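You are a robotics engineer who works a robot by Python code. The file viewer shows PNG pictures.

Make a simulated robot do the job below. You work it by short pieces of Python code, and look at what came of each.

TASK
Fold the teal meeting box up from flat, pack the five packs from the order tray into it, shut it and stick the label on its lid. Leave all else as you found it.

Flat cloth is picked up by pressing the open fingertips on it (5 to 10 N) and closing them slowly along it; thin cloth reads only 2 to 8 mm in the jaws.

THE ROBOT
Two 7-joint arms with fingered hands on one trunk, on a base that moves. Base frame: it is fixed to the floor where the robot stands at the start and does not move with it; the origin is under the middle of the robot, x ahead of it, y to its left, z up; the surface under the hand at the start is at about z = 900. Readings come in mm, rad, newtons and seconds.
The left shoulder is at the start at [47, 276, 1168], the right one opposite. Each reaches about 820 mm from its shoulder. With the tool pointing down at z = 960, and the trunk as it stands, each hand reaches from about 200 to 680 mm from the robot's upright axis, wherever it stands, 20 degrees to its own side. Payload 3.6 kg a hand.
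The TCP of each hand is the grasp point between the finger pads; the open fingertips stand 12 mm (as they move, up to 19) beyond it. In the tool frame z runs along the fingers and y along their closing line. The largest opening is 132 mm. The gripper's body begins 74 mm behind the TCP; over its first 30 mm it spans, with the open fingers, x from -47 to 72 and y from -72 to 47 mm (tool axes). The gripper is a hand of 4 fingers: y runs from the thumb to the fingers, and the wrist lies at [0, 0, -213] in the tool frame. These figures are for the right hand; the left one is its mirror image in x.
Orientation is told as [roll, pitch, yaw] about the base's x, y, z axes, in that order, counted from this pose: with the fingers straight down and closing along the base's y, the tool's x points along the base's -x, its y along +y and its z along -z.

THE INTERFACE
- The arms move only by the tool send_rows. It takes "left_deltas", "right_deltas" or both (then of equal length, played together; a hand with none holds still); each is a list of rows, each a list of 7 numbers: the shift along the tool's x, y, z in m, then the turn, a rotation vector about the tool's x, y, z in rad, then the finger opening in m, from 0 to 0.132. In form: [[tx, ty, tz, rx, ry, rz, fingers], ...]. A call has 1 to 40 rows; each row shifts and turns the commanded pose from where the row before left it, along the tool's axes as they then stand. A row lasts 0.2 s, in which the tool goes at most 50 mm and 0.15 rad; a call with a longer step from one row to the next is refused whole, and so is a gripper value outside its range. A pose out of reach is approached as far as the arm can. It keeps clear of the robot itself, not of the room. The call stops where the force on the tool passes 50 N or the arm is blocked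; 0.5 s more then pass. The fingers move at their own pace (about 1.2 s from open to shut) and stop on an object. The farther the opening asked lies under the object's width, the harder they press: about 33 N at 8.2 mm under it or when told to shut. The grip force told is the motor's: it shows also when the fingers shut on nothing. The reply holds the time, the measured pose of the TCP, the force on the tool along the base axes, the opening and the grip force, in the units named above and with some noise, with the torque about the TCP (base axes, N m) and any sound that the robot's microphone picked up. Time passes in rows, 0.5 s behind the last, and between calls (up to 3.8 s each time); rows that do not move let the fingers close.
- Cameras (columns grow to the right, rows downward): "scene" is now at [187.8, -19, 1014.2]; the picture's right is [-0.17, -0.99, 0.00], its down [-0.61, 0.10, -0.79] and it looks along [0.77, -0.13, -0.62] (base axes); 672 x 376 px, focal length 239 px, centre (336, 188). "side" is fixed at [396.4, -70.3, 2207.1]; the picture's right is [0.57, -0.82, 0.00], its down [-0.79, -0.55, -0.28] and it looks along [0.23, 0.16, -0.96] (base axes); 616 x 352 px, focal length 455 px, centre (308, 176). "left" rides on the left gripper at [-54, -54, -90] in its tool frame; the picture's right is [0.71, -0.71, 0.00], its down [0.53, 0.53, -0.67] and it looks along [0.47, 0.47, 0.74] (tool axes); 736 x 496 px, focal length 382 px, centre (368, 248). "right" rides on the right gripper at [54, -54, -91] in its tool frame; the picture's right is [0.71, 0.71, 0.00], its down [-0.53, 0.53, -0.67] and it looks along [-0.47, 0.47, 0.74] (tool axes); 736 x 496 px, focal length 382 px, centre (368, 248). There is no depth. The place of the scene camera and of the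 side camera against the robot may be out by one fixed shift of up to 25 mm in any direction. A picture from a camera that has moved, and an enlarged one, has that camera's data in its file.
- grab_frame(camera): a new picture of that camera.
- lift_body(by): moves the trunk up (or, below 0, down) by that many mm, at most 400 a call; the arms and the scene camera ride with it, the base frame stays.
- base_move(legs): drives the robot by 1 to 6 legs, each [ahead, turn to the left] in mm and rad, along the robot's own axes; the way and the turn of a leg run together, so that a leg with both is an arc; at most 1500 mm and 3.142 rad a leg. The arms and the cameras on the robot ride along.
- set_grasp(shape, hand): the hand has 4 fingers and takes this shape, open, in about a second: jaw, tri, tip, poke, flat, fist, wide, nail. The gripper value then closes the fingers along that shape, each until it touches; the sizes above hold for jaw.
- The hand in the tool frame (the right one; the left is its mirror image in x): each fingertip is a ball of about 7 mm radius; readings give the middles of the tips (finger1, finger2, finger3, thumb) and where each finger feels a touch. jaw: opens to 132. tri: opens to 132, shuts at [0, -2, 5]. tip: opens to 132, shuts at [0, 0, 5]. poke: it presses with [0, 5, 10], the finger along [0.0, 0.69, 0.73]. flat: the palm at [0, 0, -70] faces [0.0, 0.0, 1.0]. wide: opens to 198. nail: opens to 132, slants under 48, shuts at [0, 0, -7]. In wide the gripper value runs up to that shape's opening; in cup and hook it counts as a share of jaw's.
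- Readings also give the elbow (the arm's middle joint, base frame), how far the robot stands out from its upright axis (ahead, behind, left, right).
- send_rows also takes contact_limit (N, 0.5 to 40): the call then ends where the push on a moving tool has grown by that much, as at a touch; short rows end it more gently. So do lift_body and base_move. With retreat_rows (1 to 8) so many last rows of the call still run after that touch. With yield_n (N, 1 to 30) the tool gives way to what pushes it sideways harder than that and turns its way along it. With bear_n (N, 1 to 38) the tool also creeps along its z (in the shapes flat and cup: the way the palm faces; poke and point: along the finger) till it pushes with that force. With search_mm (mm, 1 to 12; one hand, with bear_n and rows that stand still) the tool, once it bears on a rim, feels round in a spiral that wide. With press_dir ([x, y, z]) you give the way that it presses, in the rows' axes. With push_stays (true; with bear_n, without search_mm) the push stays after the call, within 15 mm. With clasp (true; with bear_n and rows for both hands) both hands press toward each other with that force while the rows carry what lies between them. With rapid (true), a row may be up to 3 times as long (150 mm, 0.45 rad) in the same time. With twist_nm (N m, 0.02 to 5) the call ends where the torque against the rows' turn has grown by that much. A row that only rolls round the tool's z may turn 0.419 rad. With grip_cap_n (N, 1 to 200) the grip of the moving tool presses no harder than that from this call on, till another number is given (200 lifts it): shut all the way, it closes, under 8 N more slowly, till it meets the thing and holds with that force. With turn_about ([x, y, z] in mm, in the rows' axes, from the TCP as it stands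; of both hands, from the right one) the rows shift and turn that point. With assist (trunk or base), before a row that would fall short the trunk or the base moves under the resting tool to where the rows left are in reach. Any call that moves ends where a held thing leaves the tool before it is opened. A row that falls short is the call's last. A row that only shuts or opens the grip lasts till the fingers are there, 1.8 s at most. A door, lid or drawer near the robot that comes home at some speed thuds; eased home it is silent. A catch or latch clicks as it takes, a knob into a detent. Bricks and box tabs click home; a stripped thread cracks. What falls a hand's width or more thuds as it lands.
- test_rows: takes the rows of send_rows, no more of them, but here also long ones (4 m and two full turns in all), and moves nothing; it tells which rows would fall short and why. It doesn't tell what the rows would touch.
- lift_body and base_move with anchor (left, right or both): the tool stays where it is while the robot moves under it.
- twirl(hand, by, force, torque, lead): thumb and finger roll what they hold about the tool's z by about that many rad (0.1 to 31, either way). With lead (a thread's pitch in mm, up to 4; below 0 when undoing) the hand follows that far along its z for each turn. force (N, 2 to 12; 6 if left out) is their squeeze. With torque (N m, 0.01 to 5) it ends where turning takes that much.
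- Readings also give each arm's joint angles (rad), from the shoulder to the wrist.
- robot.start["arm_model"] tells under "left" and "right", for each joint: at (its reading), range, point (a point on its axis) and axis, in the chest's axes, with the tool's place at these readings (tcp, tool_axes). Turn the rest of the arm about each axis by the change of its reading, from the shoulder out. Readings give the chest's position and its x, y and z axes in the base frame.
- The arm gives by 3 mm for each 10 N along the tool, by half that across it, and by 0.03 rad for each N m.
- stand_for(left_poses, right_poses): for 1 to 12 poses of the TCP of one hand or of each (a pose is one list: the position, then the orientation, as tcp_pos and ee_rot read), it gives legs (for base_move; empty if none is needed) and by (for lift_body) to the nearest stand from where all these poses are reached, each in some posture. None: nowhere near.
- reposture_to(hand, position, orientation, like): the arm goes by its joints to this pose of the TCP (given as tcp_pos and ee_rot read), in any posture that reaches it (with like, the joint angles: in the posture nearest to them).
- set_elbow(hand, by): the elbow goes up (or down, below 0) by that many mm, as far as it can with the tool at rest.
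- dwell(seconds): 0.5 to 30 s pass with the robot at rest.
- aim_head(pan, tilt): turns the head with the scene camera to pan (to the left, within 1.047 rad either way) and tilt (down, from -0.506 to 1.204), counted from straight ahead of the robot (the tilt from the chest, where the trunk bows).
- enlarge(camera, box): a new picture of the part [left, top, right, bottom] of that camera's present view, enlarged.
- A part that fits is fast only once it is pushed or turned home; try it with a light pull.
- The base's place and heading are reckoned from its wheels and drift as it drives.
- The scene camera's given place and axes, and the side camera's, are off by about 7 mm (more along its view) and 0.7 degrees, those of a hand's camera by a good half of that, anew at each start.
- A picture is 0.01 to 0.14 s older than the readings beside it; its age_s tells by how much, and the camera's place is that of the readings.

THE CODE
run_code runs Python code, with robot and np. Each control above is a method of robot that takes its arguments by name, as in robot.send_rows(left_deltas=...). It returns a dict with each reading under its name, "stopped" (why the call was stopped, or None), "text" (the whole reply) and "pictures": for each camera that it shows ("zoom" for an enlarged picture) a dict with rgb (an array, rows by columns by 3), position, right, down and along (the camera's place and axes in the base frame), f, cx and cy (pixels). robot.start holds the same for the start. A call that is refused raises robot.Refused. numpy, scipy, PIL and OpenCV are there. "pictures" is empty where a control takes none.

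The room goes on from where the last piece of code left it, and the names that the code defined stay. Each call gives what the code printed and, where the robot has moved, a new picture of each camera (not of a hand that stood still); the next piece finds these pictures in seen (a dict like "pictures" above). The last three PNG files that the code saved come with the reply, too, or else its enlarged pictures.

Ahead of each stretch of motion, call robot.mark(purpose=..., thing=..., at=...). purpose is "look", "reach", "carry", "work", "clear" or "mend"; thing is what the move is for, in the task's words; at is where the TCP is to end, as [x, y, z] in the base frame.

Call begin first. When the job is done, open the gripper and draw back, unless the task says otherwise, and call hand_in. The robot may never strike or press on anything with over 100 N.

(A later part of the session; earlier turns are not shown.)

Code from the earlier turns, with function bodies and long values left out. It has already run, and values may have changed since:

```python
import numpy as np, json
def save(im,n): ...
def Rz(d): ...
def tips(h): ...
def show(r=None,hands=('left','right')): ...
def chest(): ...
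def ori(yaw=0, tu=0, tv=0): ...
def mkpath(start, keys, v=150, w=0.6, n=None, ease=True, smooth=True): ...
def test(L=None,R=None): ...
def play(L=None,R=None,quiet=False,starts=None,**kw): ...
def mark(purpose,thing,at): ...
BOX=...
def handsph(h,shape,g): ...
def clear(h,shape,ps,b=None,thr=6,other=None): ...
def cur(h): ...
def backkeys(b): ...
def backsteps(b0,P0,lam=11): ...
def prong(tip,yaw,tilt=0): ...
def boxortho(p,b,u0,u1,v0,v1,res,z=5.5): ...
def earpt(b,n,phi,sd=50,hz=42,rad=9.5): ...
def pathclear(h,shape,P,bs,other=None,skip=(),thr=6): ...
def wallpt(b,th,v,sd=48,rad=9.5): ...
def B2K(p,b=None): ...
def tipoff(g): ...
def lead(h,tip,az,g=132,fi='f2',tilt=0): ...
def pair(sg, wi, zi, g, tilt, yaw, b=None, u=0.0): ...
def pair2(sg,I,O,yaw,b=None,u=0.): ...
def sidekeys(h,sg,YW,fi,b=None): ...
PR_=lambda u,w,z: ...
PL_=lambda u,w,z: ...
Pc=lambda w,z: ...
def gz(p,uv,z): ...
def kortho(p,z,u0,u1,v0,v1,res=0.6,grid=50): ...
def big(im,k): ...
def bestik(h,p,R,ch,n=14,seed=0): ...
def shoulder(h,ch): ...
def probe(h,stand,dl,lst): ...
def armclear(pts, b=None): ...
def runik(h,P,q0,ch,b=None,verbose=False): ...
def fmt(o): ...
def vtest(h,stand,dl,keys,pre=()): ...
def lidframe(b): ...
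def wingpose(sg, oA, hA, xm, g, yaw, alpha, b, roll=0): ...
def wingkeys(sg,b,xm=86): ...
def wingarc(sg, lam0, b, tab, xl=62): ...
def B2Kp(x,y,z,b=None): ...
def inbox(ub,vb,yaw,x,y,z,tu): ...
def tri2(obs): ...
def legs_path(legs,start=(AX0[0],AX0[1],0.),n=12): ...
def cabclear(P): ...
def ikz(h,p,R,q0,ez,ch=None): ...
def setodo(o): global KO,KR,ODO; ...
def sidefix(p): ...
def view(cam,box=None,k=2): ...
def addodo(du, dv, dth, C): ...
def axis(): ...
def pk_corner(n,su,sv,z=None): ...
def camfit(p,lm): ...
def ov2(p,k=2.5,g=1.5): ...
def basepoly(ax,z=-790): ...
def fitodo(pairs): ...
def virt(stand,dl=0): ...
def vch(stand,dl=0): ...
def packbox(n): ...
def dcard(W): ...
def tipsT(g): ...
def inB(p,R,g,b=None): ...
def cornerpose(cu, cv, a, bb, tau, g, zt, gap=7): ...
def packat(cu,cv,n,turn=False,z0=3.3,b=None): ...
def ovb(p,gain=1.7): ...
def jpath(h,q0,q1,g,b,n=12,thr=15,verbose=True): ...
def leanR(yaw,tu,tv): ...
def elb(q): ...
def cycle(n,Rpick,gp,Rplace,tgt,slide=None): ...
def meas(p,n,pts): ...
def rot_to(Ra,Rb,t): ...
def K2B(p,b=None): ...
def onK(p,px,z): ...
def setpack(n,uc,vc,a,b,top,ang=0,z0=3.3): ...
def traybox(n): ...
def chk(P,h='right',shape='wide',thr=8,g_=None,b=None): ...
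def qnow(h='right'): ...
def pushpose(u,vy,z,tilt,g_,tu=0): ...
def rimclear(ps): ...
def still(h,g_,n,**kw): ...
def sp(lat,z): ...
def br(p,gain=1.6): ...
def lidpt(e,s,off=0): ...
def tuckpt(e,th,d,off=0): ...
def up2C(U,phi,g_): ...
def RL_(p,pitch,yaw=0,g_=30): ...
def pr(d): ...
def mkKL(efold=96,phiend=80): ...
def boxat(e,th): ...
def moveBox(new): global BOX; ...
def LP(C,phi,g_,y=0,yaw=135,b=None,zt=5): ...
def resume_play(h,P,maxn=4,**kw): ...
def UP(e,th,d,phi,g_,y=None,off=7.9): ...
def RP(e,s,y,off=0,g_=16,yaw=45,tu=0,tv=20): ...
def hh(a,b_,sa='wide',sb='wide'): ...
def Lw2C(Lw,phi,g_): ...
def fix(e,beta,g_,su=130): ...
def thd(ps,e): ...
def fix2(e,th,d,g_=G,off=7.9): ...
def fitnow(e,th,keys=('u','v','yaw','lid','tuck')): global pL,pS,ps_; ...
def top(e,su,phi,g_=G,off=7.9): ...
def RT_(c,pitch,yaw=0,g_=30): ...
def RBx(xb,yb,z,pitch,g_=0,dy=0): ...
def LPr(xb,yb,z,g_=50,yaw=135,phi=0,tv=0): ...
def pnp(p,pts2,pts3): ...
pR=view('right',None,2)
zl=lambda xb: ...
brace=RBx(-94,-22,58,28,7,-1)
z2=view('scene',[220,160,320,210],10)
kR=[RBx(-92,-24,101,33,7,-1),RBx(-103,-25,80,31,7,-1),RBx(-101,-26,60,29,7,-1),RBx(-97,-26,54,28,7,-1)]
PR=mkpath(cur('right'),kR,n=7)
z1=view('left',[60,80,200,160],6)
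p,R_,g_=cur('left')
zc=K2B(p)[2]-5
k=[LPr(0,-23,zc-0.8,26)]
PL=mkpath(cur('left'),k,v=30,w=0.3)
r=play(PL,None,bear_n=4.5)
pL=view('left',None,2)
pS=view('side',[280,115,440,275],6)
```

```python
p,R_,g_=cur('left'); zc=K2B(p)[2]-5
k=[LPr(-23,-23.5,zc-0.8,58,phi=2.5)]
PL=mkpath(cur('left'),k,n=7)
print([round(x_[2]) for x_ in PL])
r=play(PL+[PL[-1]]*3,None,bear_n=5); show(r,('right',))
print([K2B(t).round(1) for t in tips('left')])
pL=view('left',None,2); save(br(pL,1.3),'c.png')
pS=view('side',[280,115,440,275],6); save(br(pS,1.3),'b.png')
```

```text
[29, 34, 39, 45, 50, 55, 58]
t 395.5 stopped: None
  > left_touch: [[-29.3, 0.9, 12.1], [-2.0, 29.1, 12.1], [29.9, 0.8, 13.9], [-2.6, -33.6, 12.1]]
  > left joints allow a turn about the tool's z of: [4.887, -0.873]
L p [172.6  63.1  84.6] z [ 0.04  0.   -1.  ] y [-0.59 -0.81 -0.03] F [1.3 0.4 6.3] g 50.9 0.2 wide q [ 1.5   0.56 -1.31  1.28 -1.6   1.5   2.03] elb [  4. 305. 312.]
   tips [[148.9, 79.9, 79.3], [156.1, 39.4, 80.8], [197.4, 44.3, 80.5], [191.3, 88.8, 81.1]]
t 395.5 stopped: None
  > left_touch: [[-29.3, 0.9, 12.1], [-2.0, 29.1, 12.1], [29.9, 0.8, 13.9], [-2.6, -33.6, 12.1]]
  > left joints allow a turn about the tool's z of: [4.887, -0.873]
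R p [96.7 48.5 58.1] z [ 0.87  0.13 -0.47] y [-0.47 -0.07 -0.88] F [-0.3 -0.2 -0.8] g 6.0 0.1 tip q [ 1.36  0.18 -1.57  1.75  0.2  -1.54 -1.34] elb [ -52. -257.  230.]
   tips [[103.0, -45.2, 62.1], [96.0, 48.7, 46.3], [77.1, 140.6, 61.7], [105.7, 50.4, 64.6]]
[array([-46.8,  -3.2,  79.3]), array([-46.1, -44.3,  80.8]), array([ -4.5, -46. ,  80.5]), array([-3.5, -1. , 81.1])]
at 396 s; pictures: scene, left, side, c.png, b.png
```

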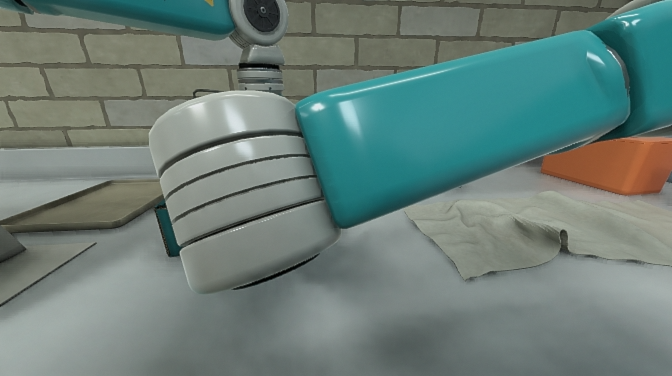

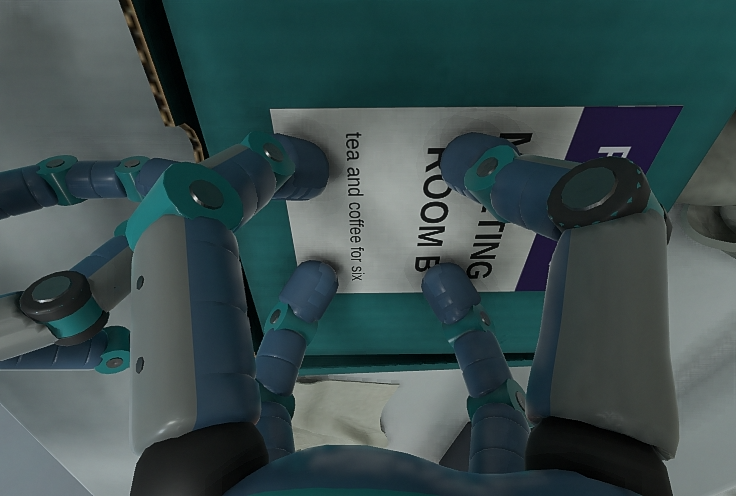

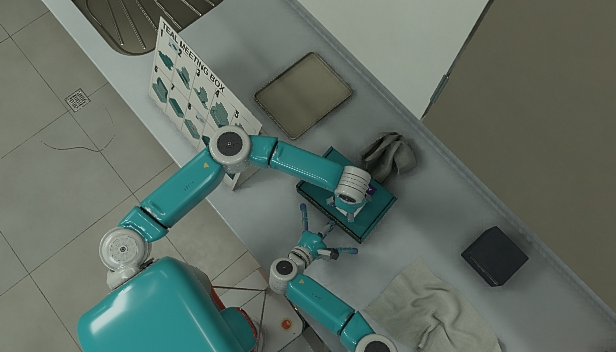

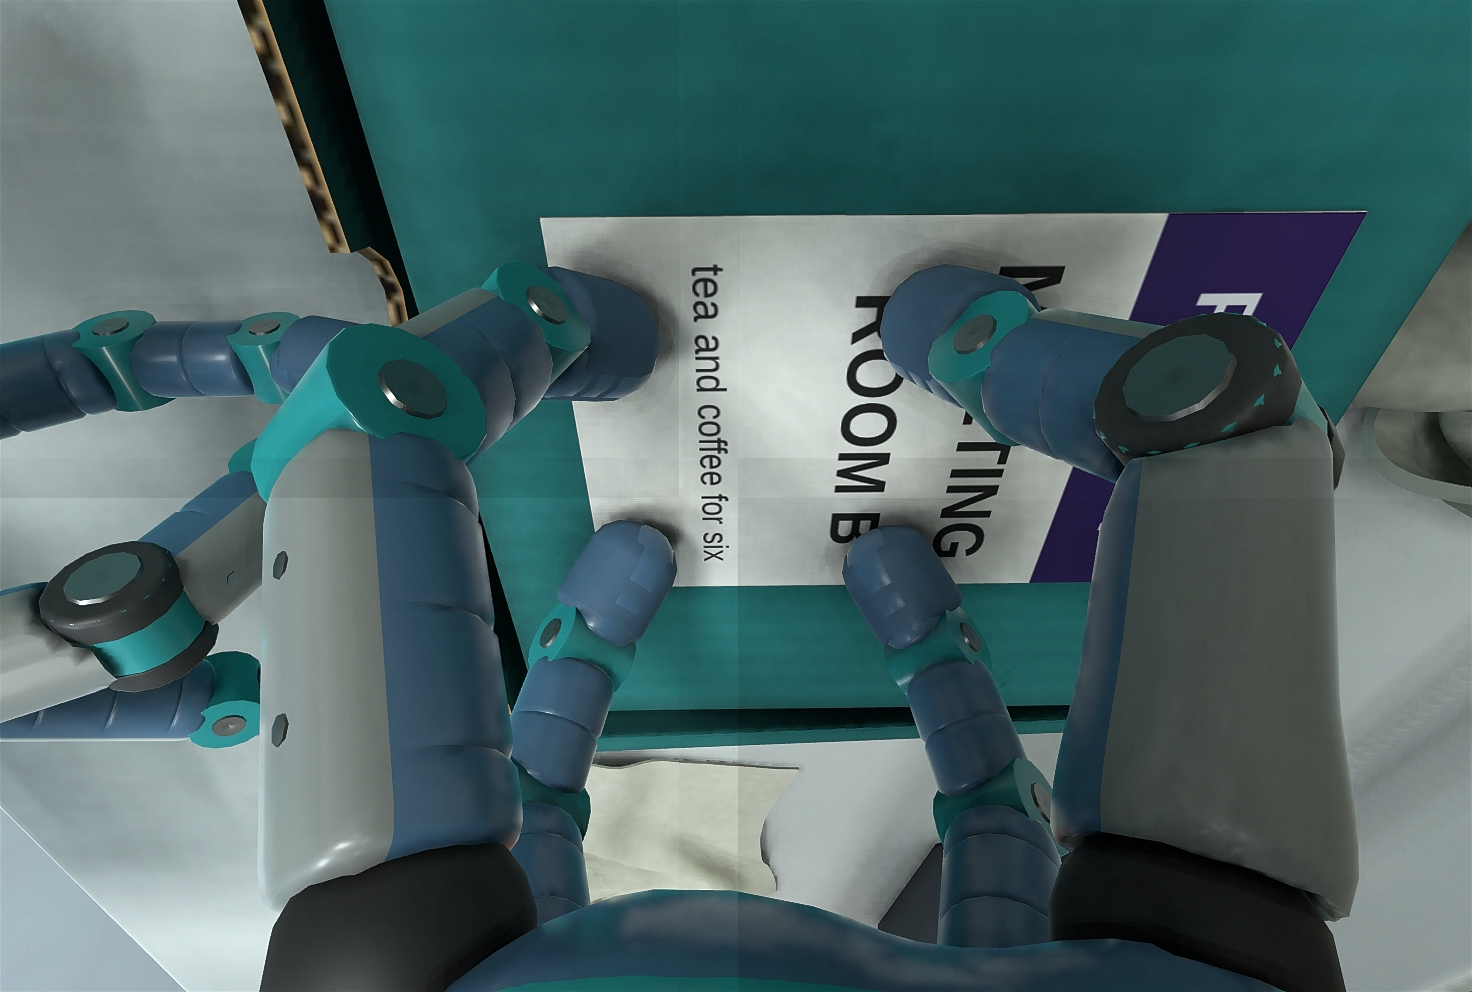

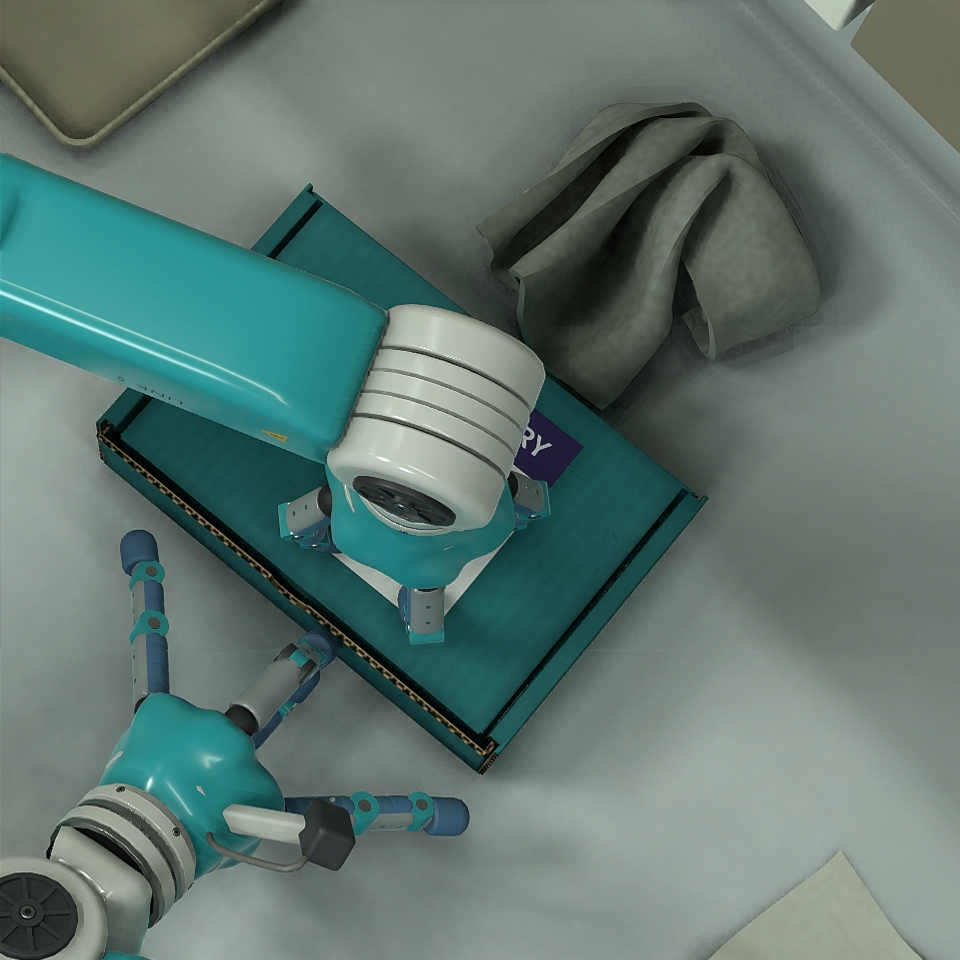

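```python
r=still('left',58,6,bear_n=11); show(r,('left',))
print([K2B(t).round(1) for t in tips('left')])
print(r['text'][-300:])
p,R_,g_=cur('left')
kL=[(p+np.array([0,0,25.]),R_,58),(np.array([150,95,165.]),Rz(9)@ori(135,6,0),80),(np.array([95,150,235.]),Rz(9)@ori(135,12,0),110)]
pr_,Rr_,_=cur('right')
kR=[RBx(-118,-34,66,28,10,-1),RT_((55,-60,125),30,8,45),RT_((50,-190,190),34,5,90)]
PL=mkpath(cur('left'),kL,n=10); PR=mkpath(cur('right'),kR,n=10)
print(pr(runik('left',PL,qnow('left'),chest(),BOX)[1])); print(pr(runik('right',PR,qnow('right'),chest(),BOX)[1]))
print([hh(a_,b_,'wide','tip')[0] for a_,b_ in zip(PL,PR)])
chk(PL,'left','wide',6); chk(PR,'right','tip',6)
for ps in PR:
    pa,ra,na=handsph('right','tip',ps[2]); A_1=ps[0]+pa@ps[1].T; lo=A_1[:,2]-ra; i=lo.argmin(); print(ps[0].round(0),round(ps[2]),round(lo[i]),na[i])
t_=test(PL,PR)
```

```text
t 397.4 stopped: None
  > left_touch: [[-36.7, 0.2, 12.4], [-1.3, 37.4, 13.6], -, -]
  > left joints allow a turn about the tool's z of: [4.887, -0.873]
L p [172.9  63.   85.7] z [ 0.04  0.   -1.  ] y [-0.59 -0.81 -0.02] F [ 2.  -0.9 12.3] g 57.0 0.1 wide q [ 1.5   0.56 -1.31  1.27 -1.6   1.5   2.03] elb [  5. 303. 316.]
   tips [[144.8, 82.6, 79.7], [151.8, 32.9, 78.8], [201.6, 42.6, 80.4], [193.1, 91.8, 81.2]]
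[array([-50.4,   0.1,  79.7]), array([-51.3, -50.1,  78.8]), array([ -0.6, -48.3,  80.4]), array([-1.3,  1.7, 81.2])]
7, -0.873]
trunk travel left (down, up): [-476.0, 200.0]
robot x, y, heading: [121.3, 81.1, -0.312]
stands out: [598.0, 258.0, 397.0, 348.0]
chest position: [122.1, 83.5, 1197.9]
chest axes: [[0.9518, -0.3064, -0.015], [0.3064, 0.9519, 0.0001], [0.0142, -0.0047, 0.9999]]
head pan, tilt: [0.0, 0.332]
{'err': 0.0, 'ea': 0.0, 'marg': 0.33, 'j': 6.0, 'at': [95.0, 150.0, 235.0], 'card': 39.0, 'lid': 186.0, 'ez': 317.0}
{'err': 0.0, 'ea': 0.0, 'marg': 0.0, 'j': 4.0, 'at': [46.0, -176.0, 186.0], 'card': 282.0, 'lid': 201.0, 'ez': 114.0}
[44, 54, 62, 81, 82, 88, 105, 131, 163, 181]
0 [173.  63.  93.] [('f1T', 'lid', 5.6), ('f2T', 'lid', 5.8)]
[85. 42. 64.] 9 37 f2m
[70. 23. 80.] 17 51 f2d
[61. -3. 96.] 26 64 f2d
[ 54. -32. 112.] 36 78 f2d
[ 51. -61. 128.] 45 91 f2d
[ 49. -89. 143.] 55 102 f2T
[  47. -118.  158.] 65 113 f2T
[  46. -146.  172.] 75 124 f2T
[  46. -176.  186.] 85 134 f2T
[  46. -190.  193.] 90 139 f2T
TEST every row is in reach
left fingertips at the last pose, as now bent (base frame): [[590.0, 147.0, 1125.0], [584.0, 96.0, 1123.0], [634.0, 94.0, 1133.0], [638.0, 143.0, 1135.0]]
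right fingertips at the last pose, as now bent (base frame): [[461.0, -290.0, 1098.0], [480.0, -198.0, 1082.0], [489.0, -104.0, 1097.0], [491.0, -199.0, 1099.0]]
at 397 s; pictures: scene, left, side
```

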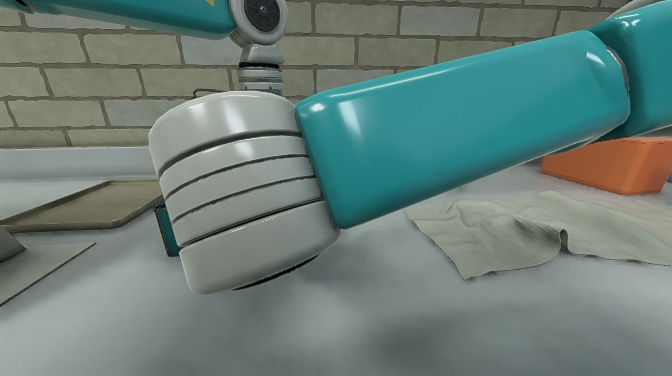

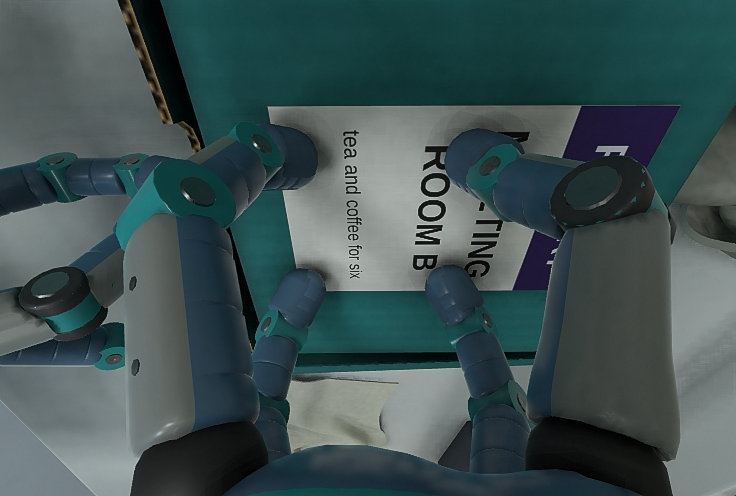

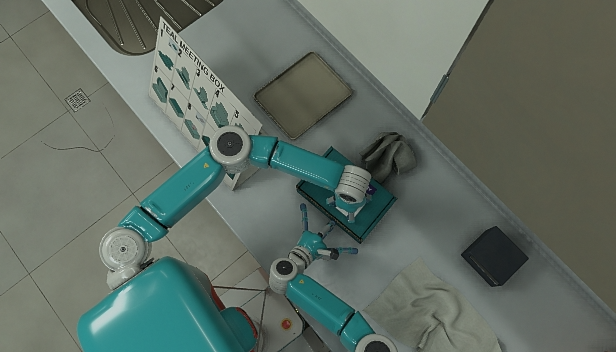

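```python
kL=[(p+np.array([0,0,25.]),R_,58),(np.array([160,90,165.]),Rz(9)@ori(135,6,0),80),(np.array([130,135,240.]),Rz(9)@ori(135,14,0),110)]
kR=[RBx(-116,-34,68,28,10,-1),RT_((75,-70,135),31,10,45),RT_((105,-200,195),36,10,90)]
PL=mkpath(cur('left'),kL,n=10); PR=mkpath(cur('right'),kR,n=10)
dl=pr(runik('left',PL,qnow('left'),chest(),BOX)[1]); dr=pr(runik('right',PR,qnow('right'),chest(),BOX)[1]); print(dl,dr)
hs=[hh(a_,b_,'wide','tip')[0] for a_,b_ in zip(PL,PR)]; print(hs)
chk(PR,'right','tip',12)
bad=any(clear('right','tip',ps,BOX,thr=6) for ps in PR)
if dl['card']>=35 and dr['marg']>0.1 and dr['ez']>150 and min(hs)>30 and not bad:
    mark('clear','meeting box',kL[-1][0])
    r=play(PL,PR)
    pS=view('side',[280,115,440,275],6); save(br(pS,1.3),'b.png')
    pC=view('scene',[140,140,360,270],6); save(br(pC,1.3),'c.png')
```

```text
{'err': 0.0, 'ea': 0.0, 'marg': 0.34, 'j': 6.0, 'at': [130.0, 135.0, 240.0], 'card': 39.0, 'lid': 185.0, 'ez': 317.0} {'err': 0.0, 'ea': 0.0, 'marg': 0.14, 'j': 4.0, 'at': [85.0, -156.0, 179.0], 'card': 283.0, 'lid': 201.0, 'ez': 232.0}
[43, 46, 51, 71, 74, 82, 100, 126, 158, 176]
t 399.9 stopped: None
  > left joints allow a turn about the tool's z of: [5.061, -0.698]
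  > right joints allow a turn about the tool's z of: [5.76, -2.269]
L p [132.6 135.8 238.3] z [ 0.23  0.05 -0.97] y [-0.57 -0.8  -0.17] F [ 0.  -0.1  1.2] g 107.6 0.1 wide q [ 1.68  0.91 -1.19  1.73 -1.54  1.68  2.18] elb [-26. 388. 403.]
   tips [[85.8, 172.4, 224.1], [98.8, 87.8, 223.8], [182.7, 99.4, 243.7], [168.9, 185.5, 243.8]]
R p [ 100.3 -200.9  198. ] z [ 0.8   0.14 -0.59] y [-0.58 -0.1  -0.81] F [ 0.1 -0.3  0.1] g 88.9 0.0 tip q [ 1.45  1.16 -1.31  2.35  0.7  -1.23 -1.67] elb [-144. -512.  358.]
   tips [[110.8, -295.4, 202.7], [75.3, -204.8, 152.8], [79.1, -111.2, 201.6], [135.1, -195.4, 237.0]]
at 400 s; pictures: scene, right, left, side, b.png, c.png
```

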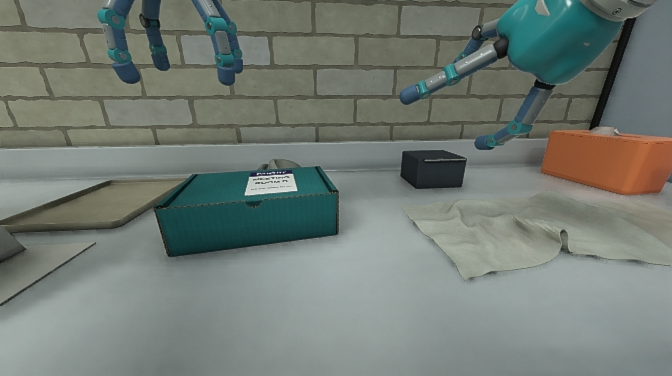

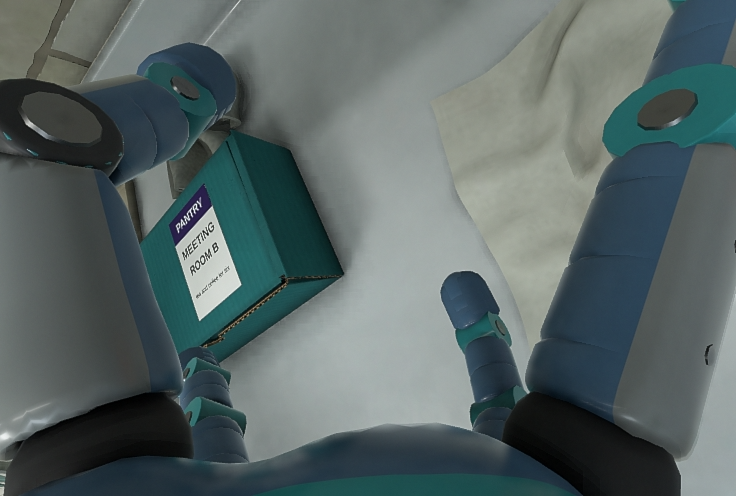

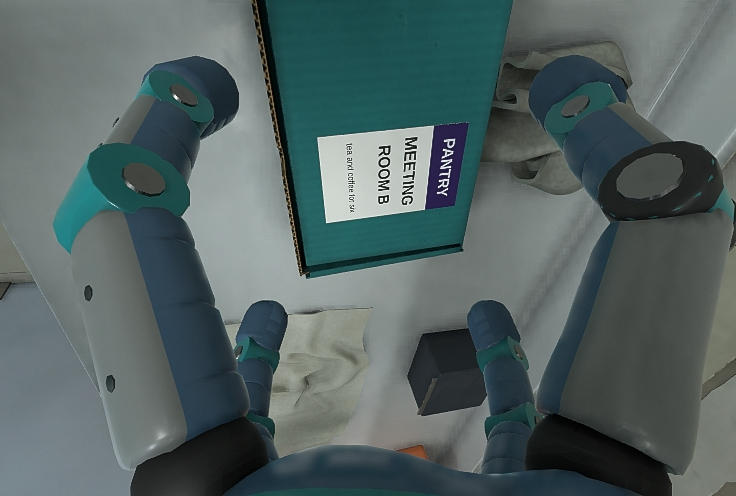

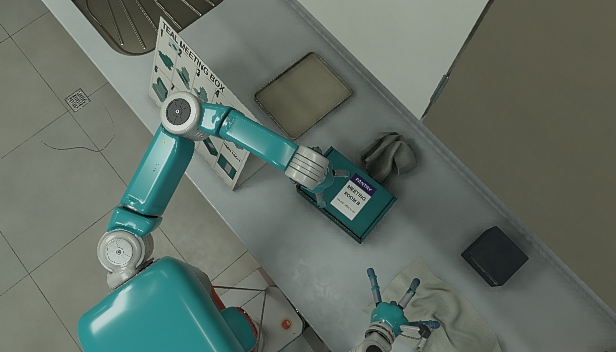

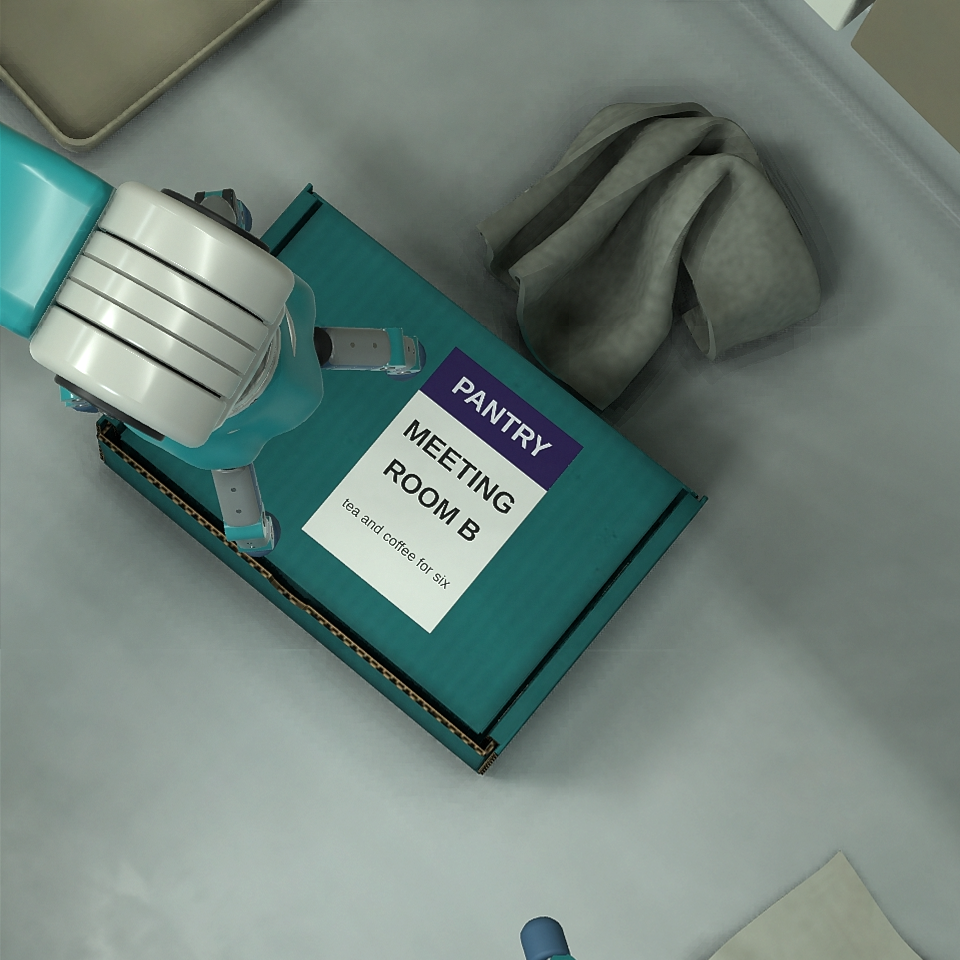

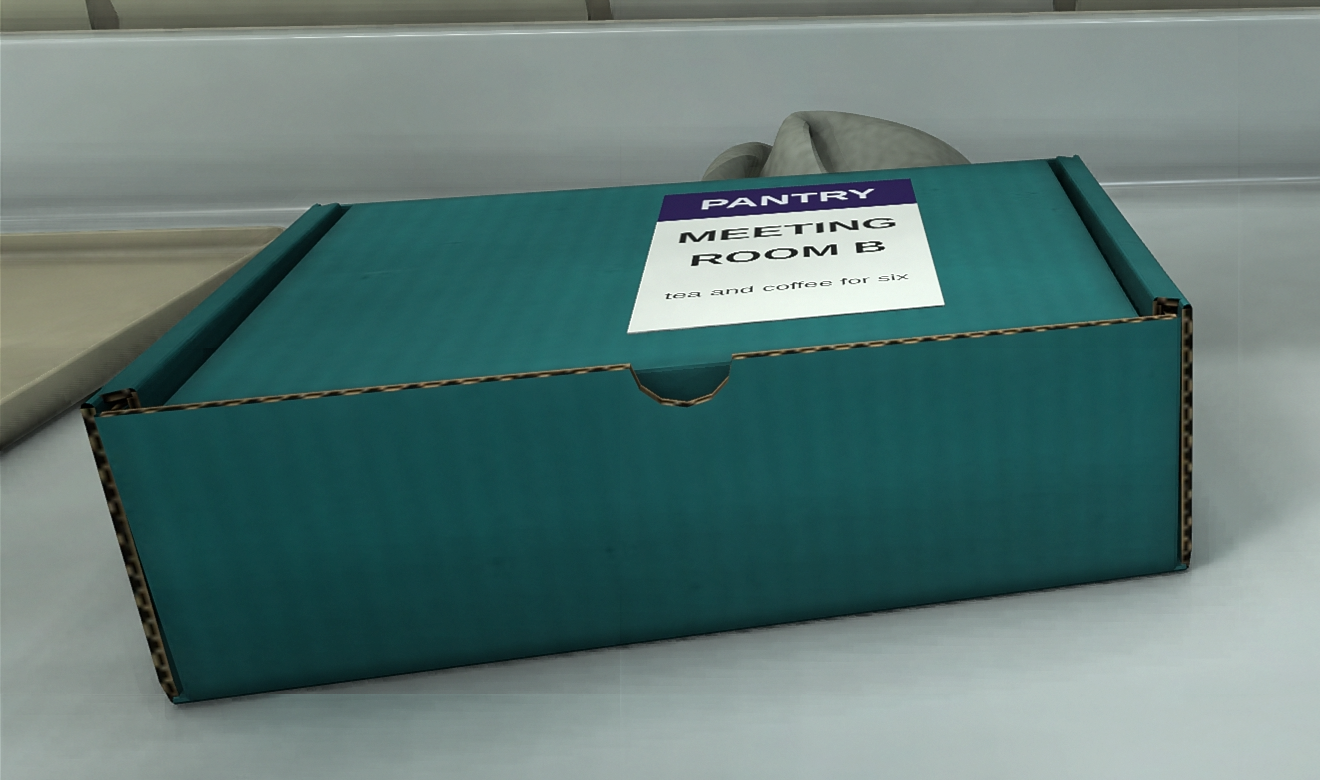

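```python
from PIL import Image
s0=robot.start['pictures']['side']['rgb']; s1=robot.grab_frame(camera='side')['pictures']['side']['rgb']
im=np.vstack([s0,s1]); Image.fromarray(im.astype('uint8')).resize((1232,1408),Image.LANCZOS).save('a.png')
pK=view('side',[205,135,255,190],12); save(br(pK,1.1),'b.png')
pL=view('left',[230,0,530,300],4); save(br(pL,1.2),'c.png')
for nm,uv,z_ in [('NL',(302,530),73),('NR',(430,633),73),('FR',(583,447),76),('FL',(456,346),76)]: print(nm,K2B(onK(pS,uv,z_)).round(1))
```

```text
NL [-56.3  14.1  73. ]
NR [-56.  -61.3  73. ]
FR [ 58.  -61.4  76. ]
FL [58.5 14.5 76. ]
at 400 s; pictures: a.png, b.png, c.png
```

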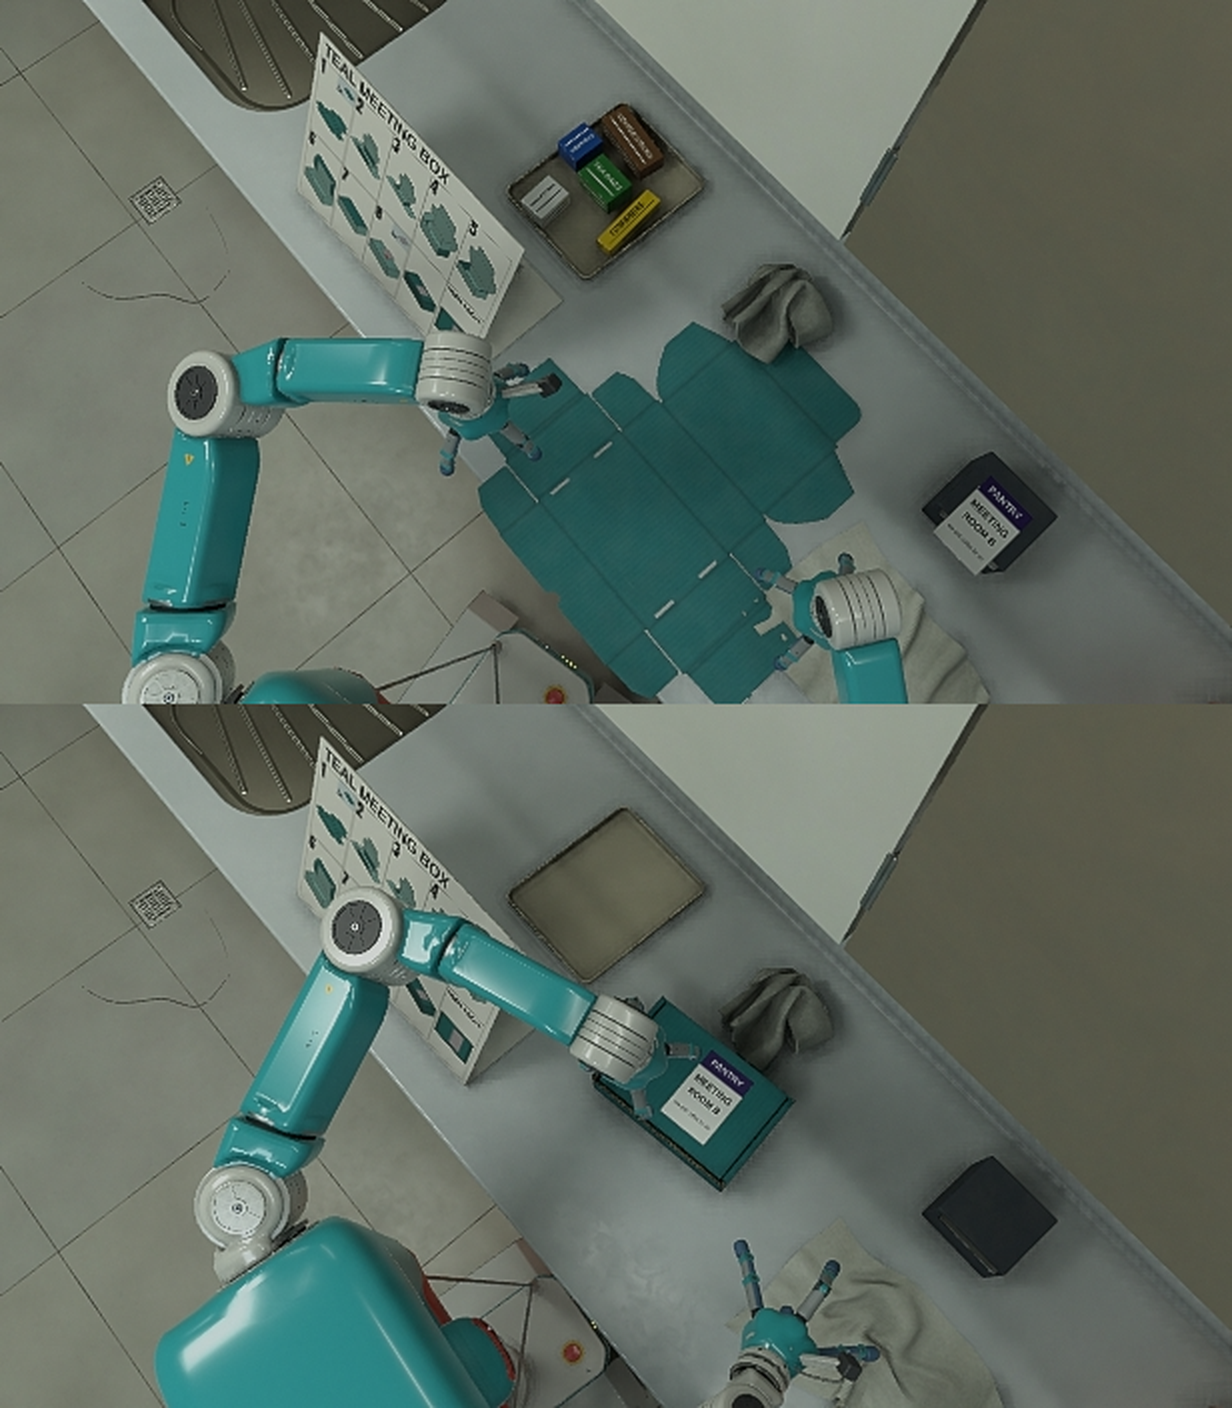

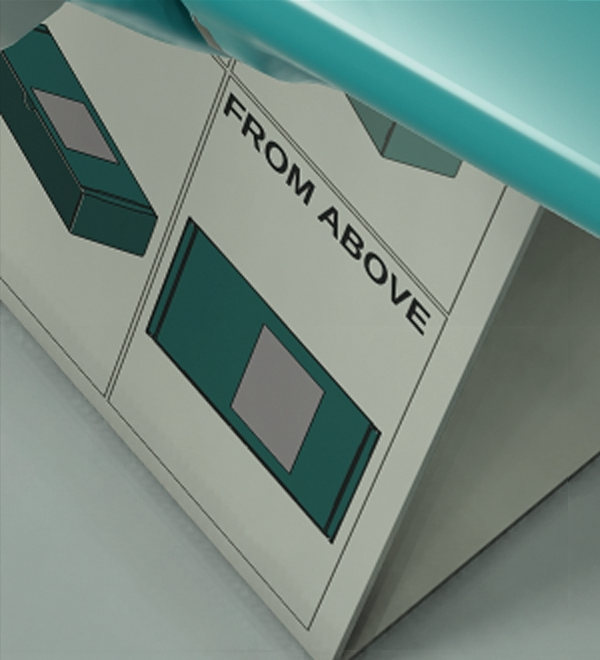

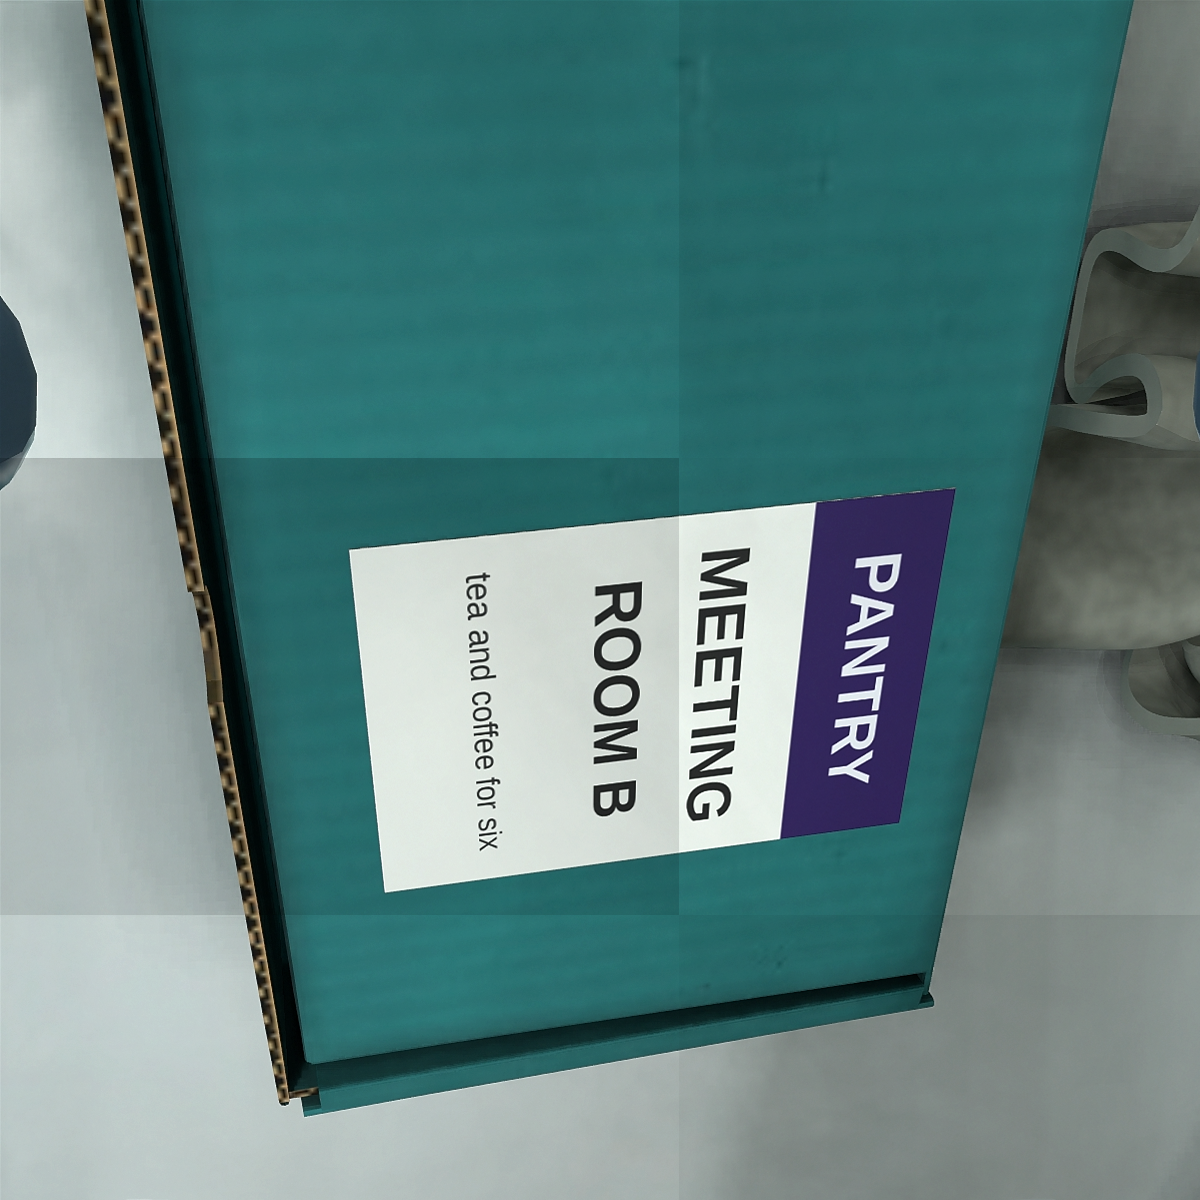

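Request:
hand_in()

```text
Handed in.
```

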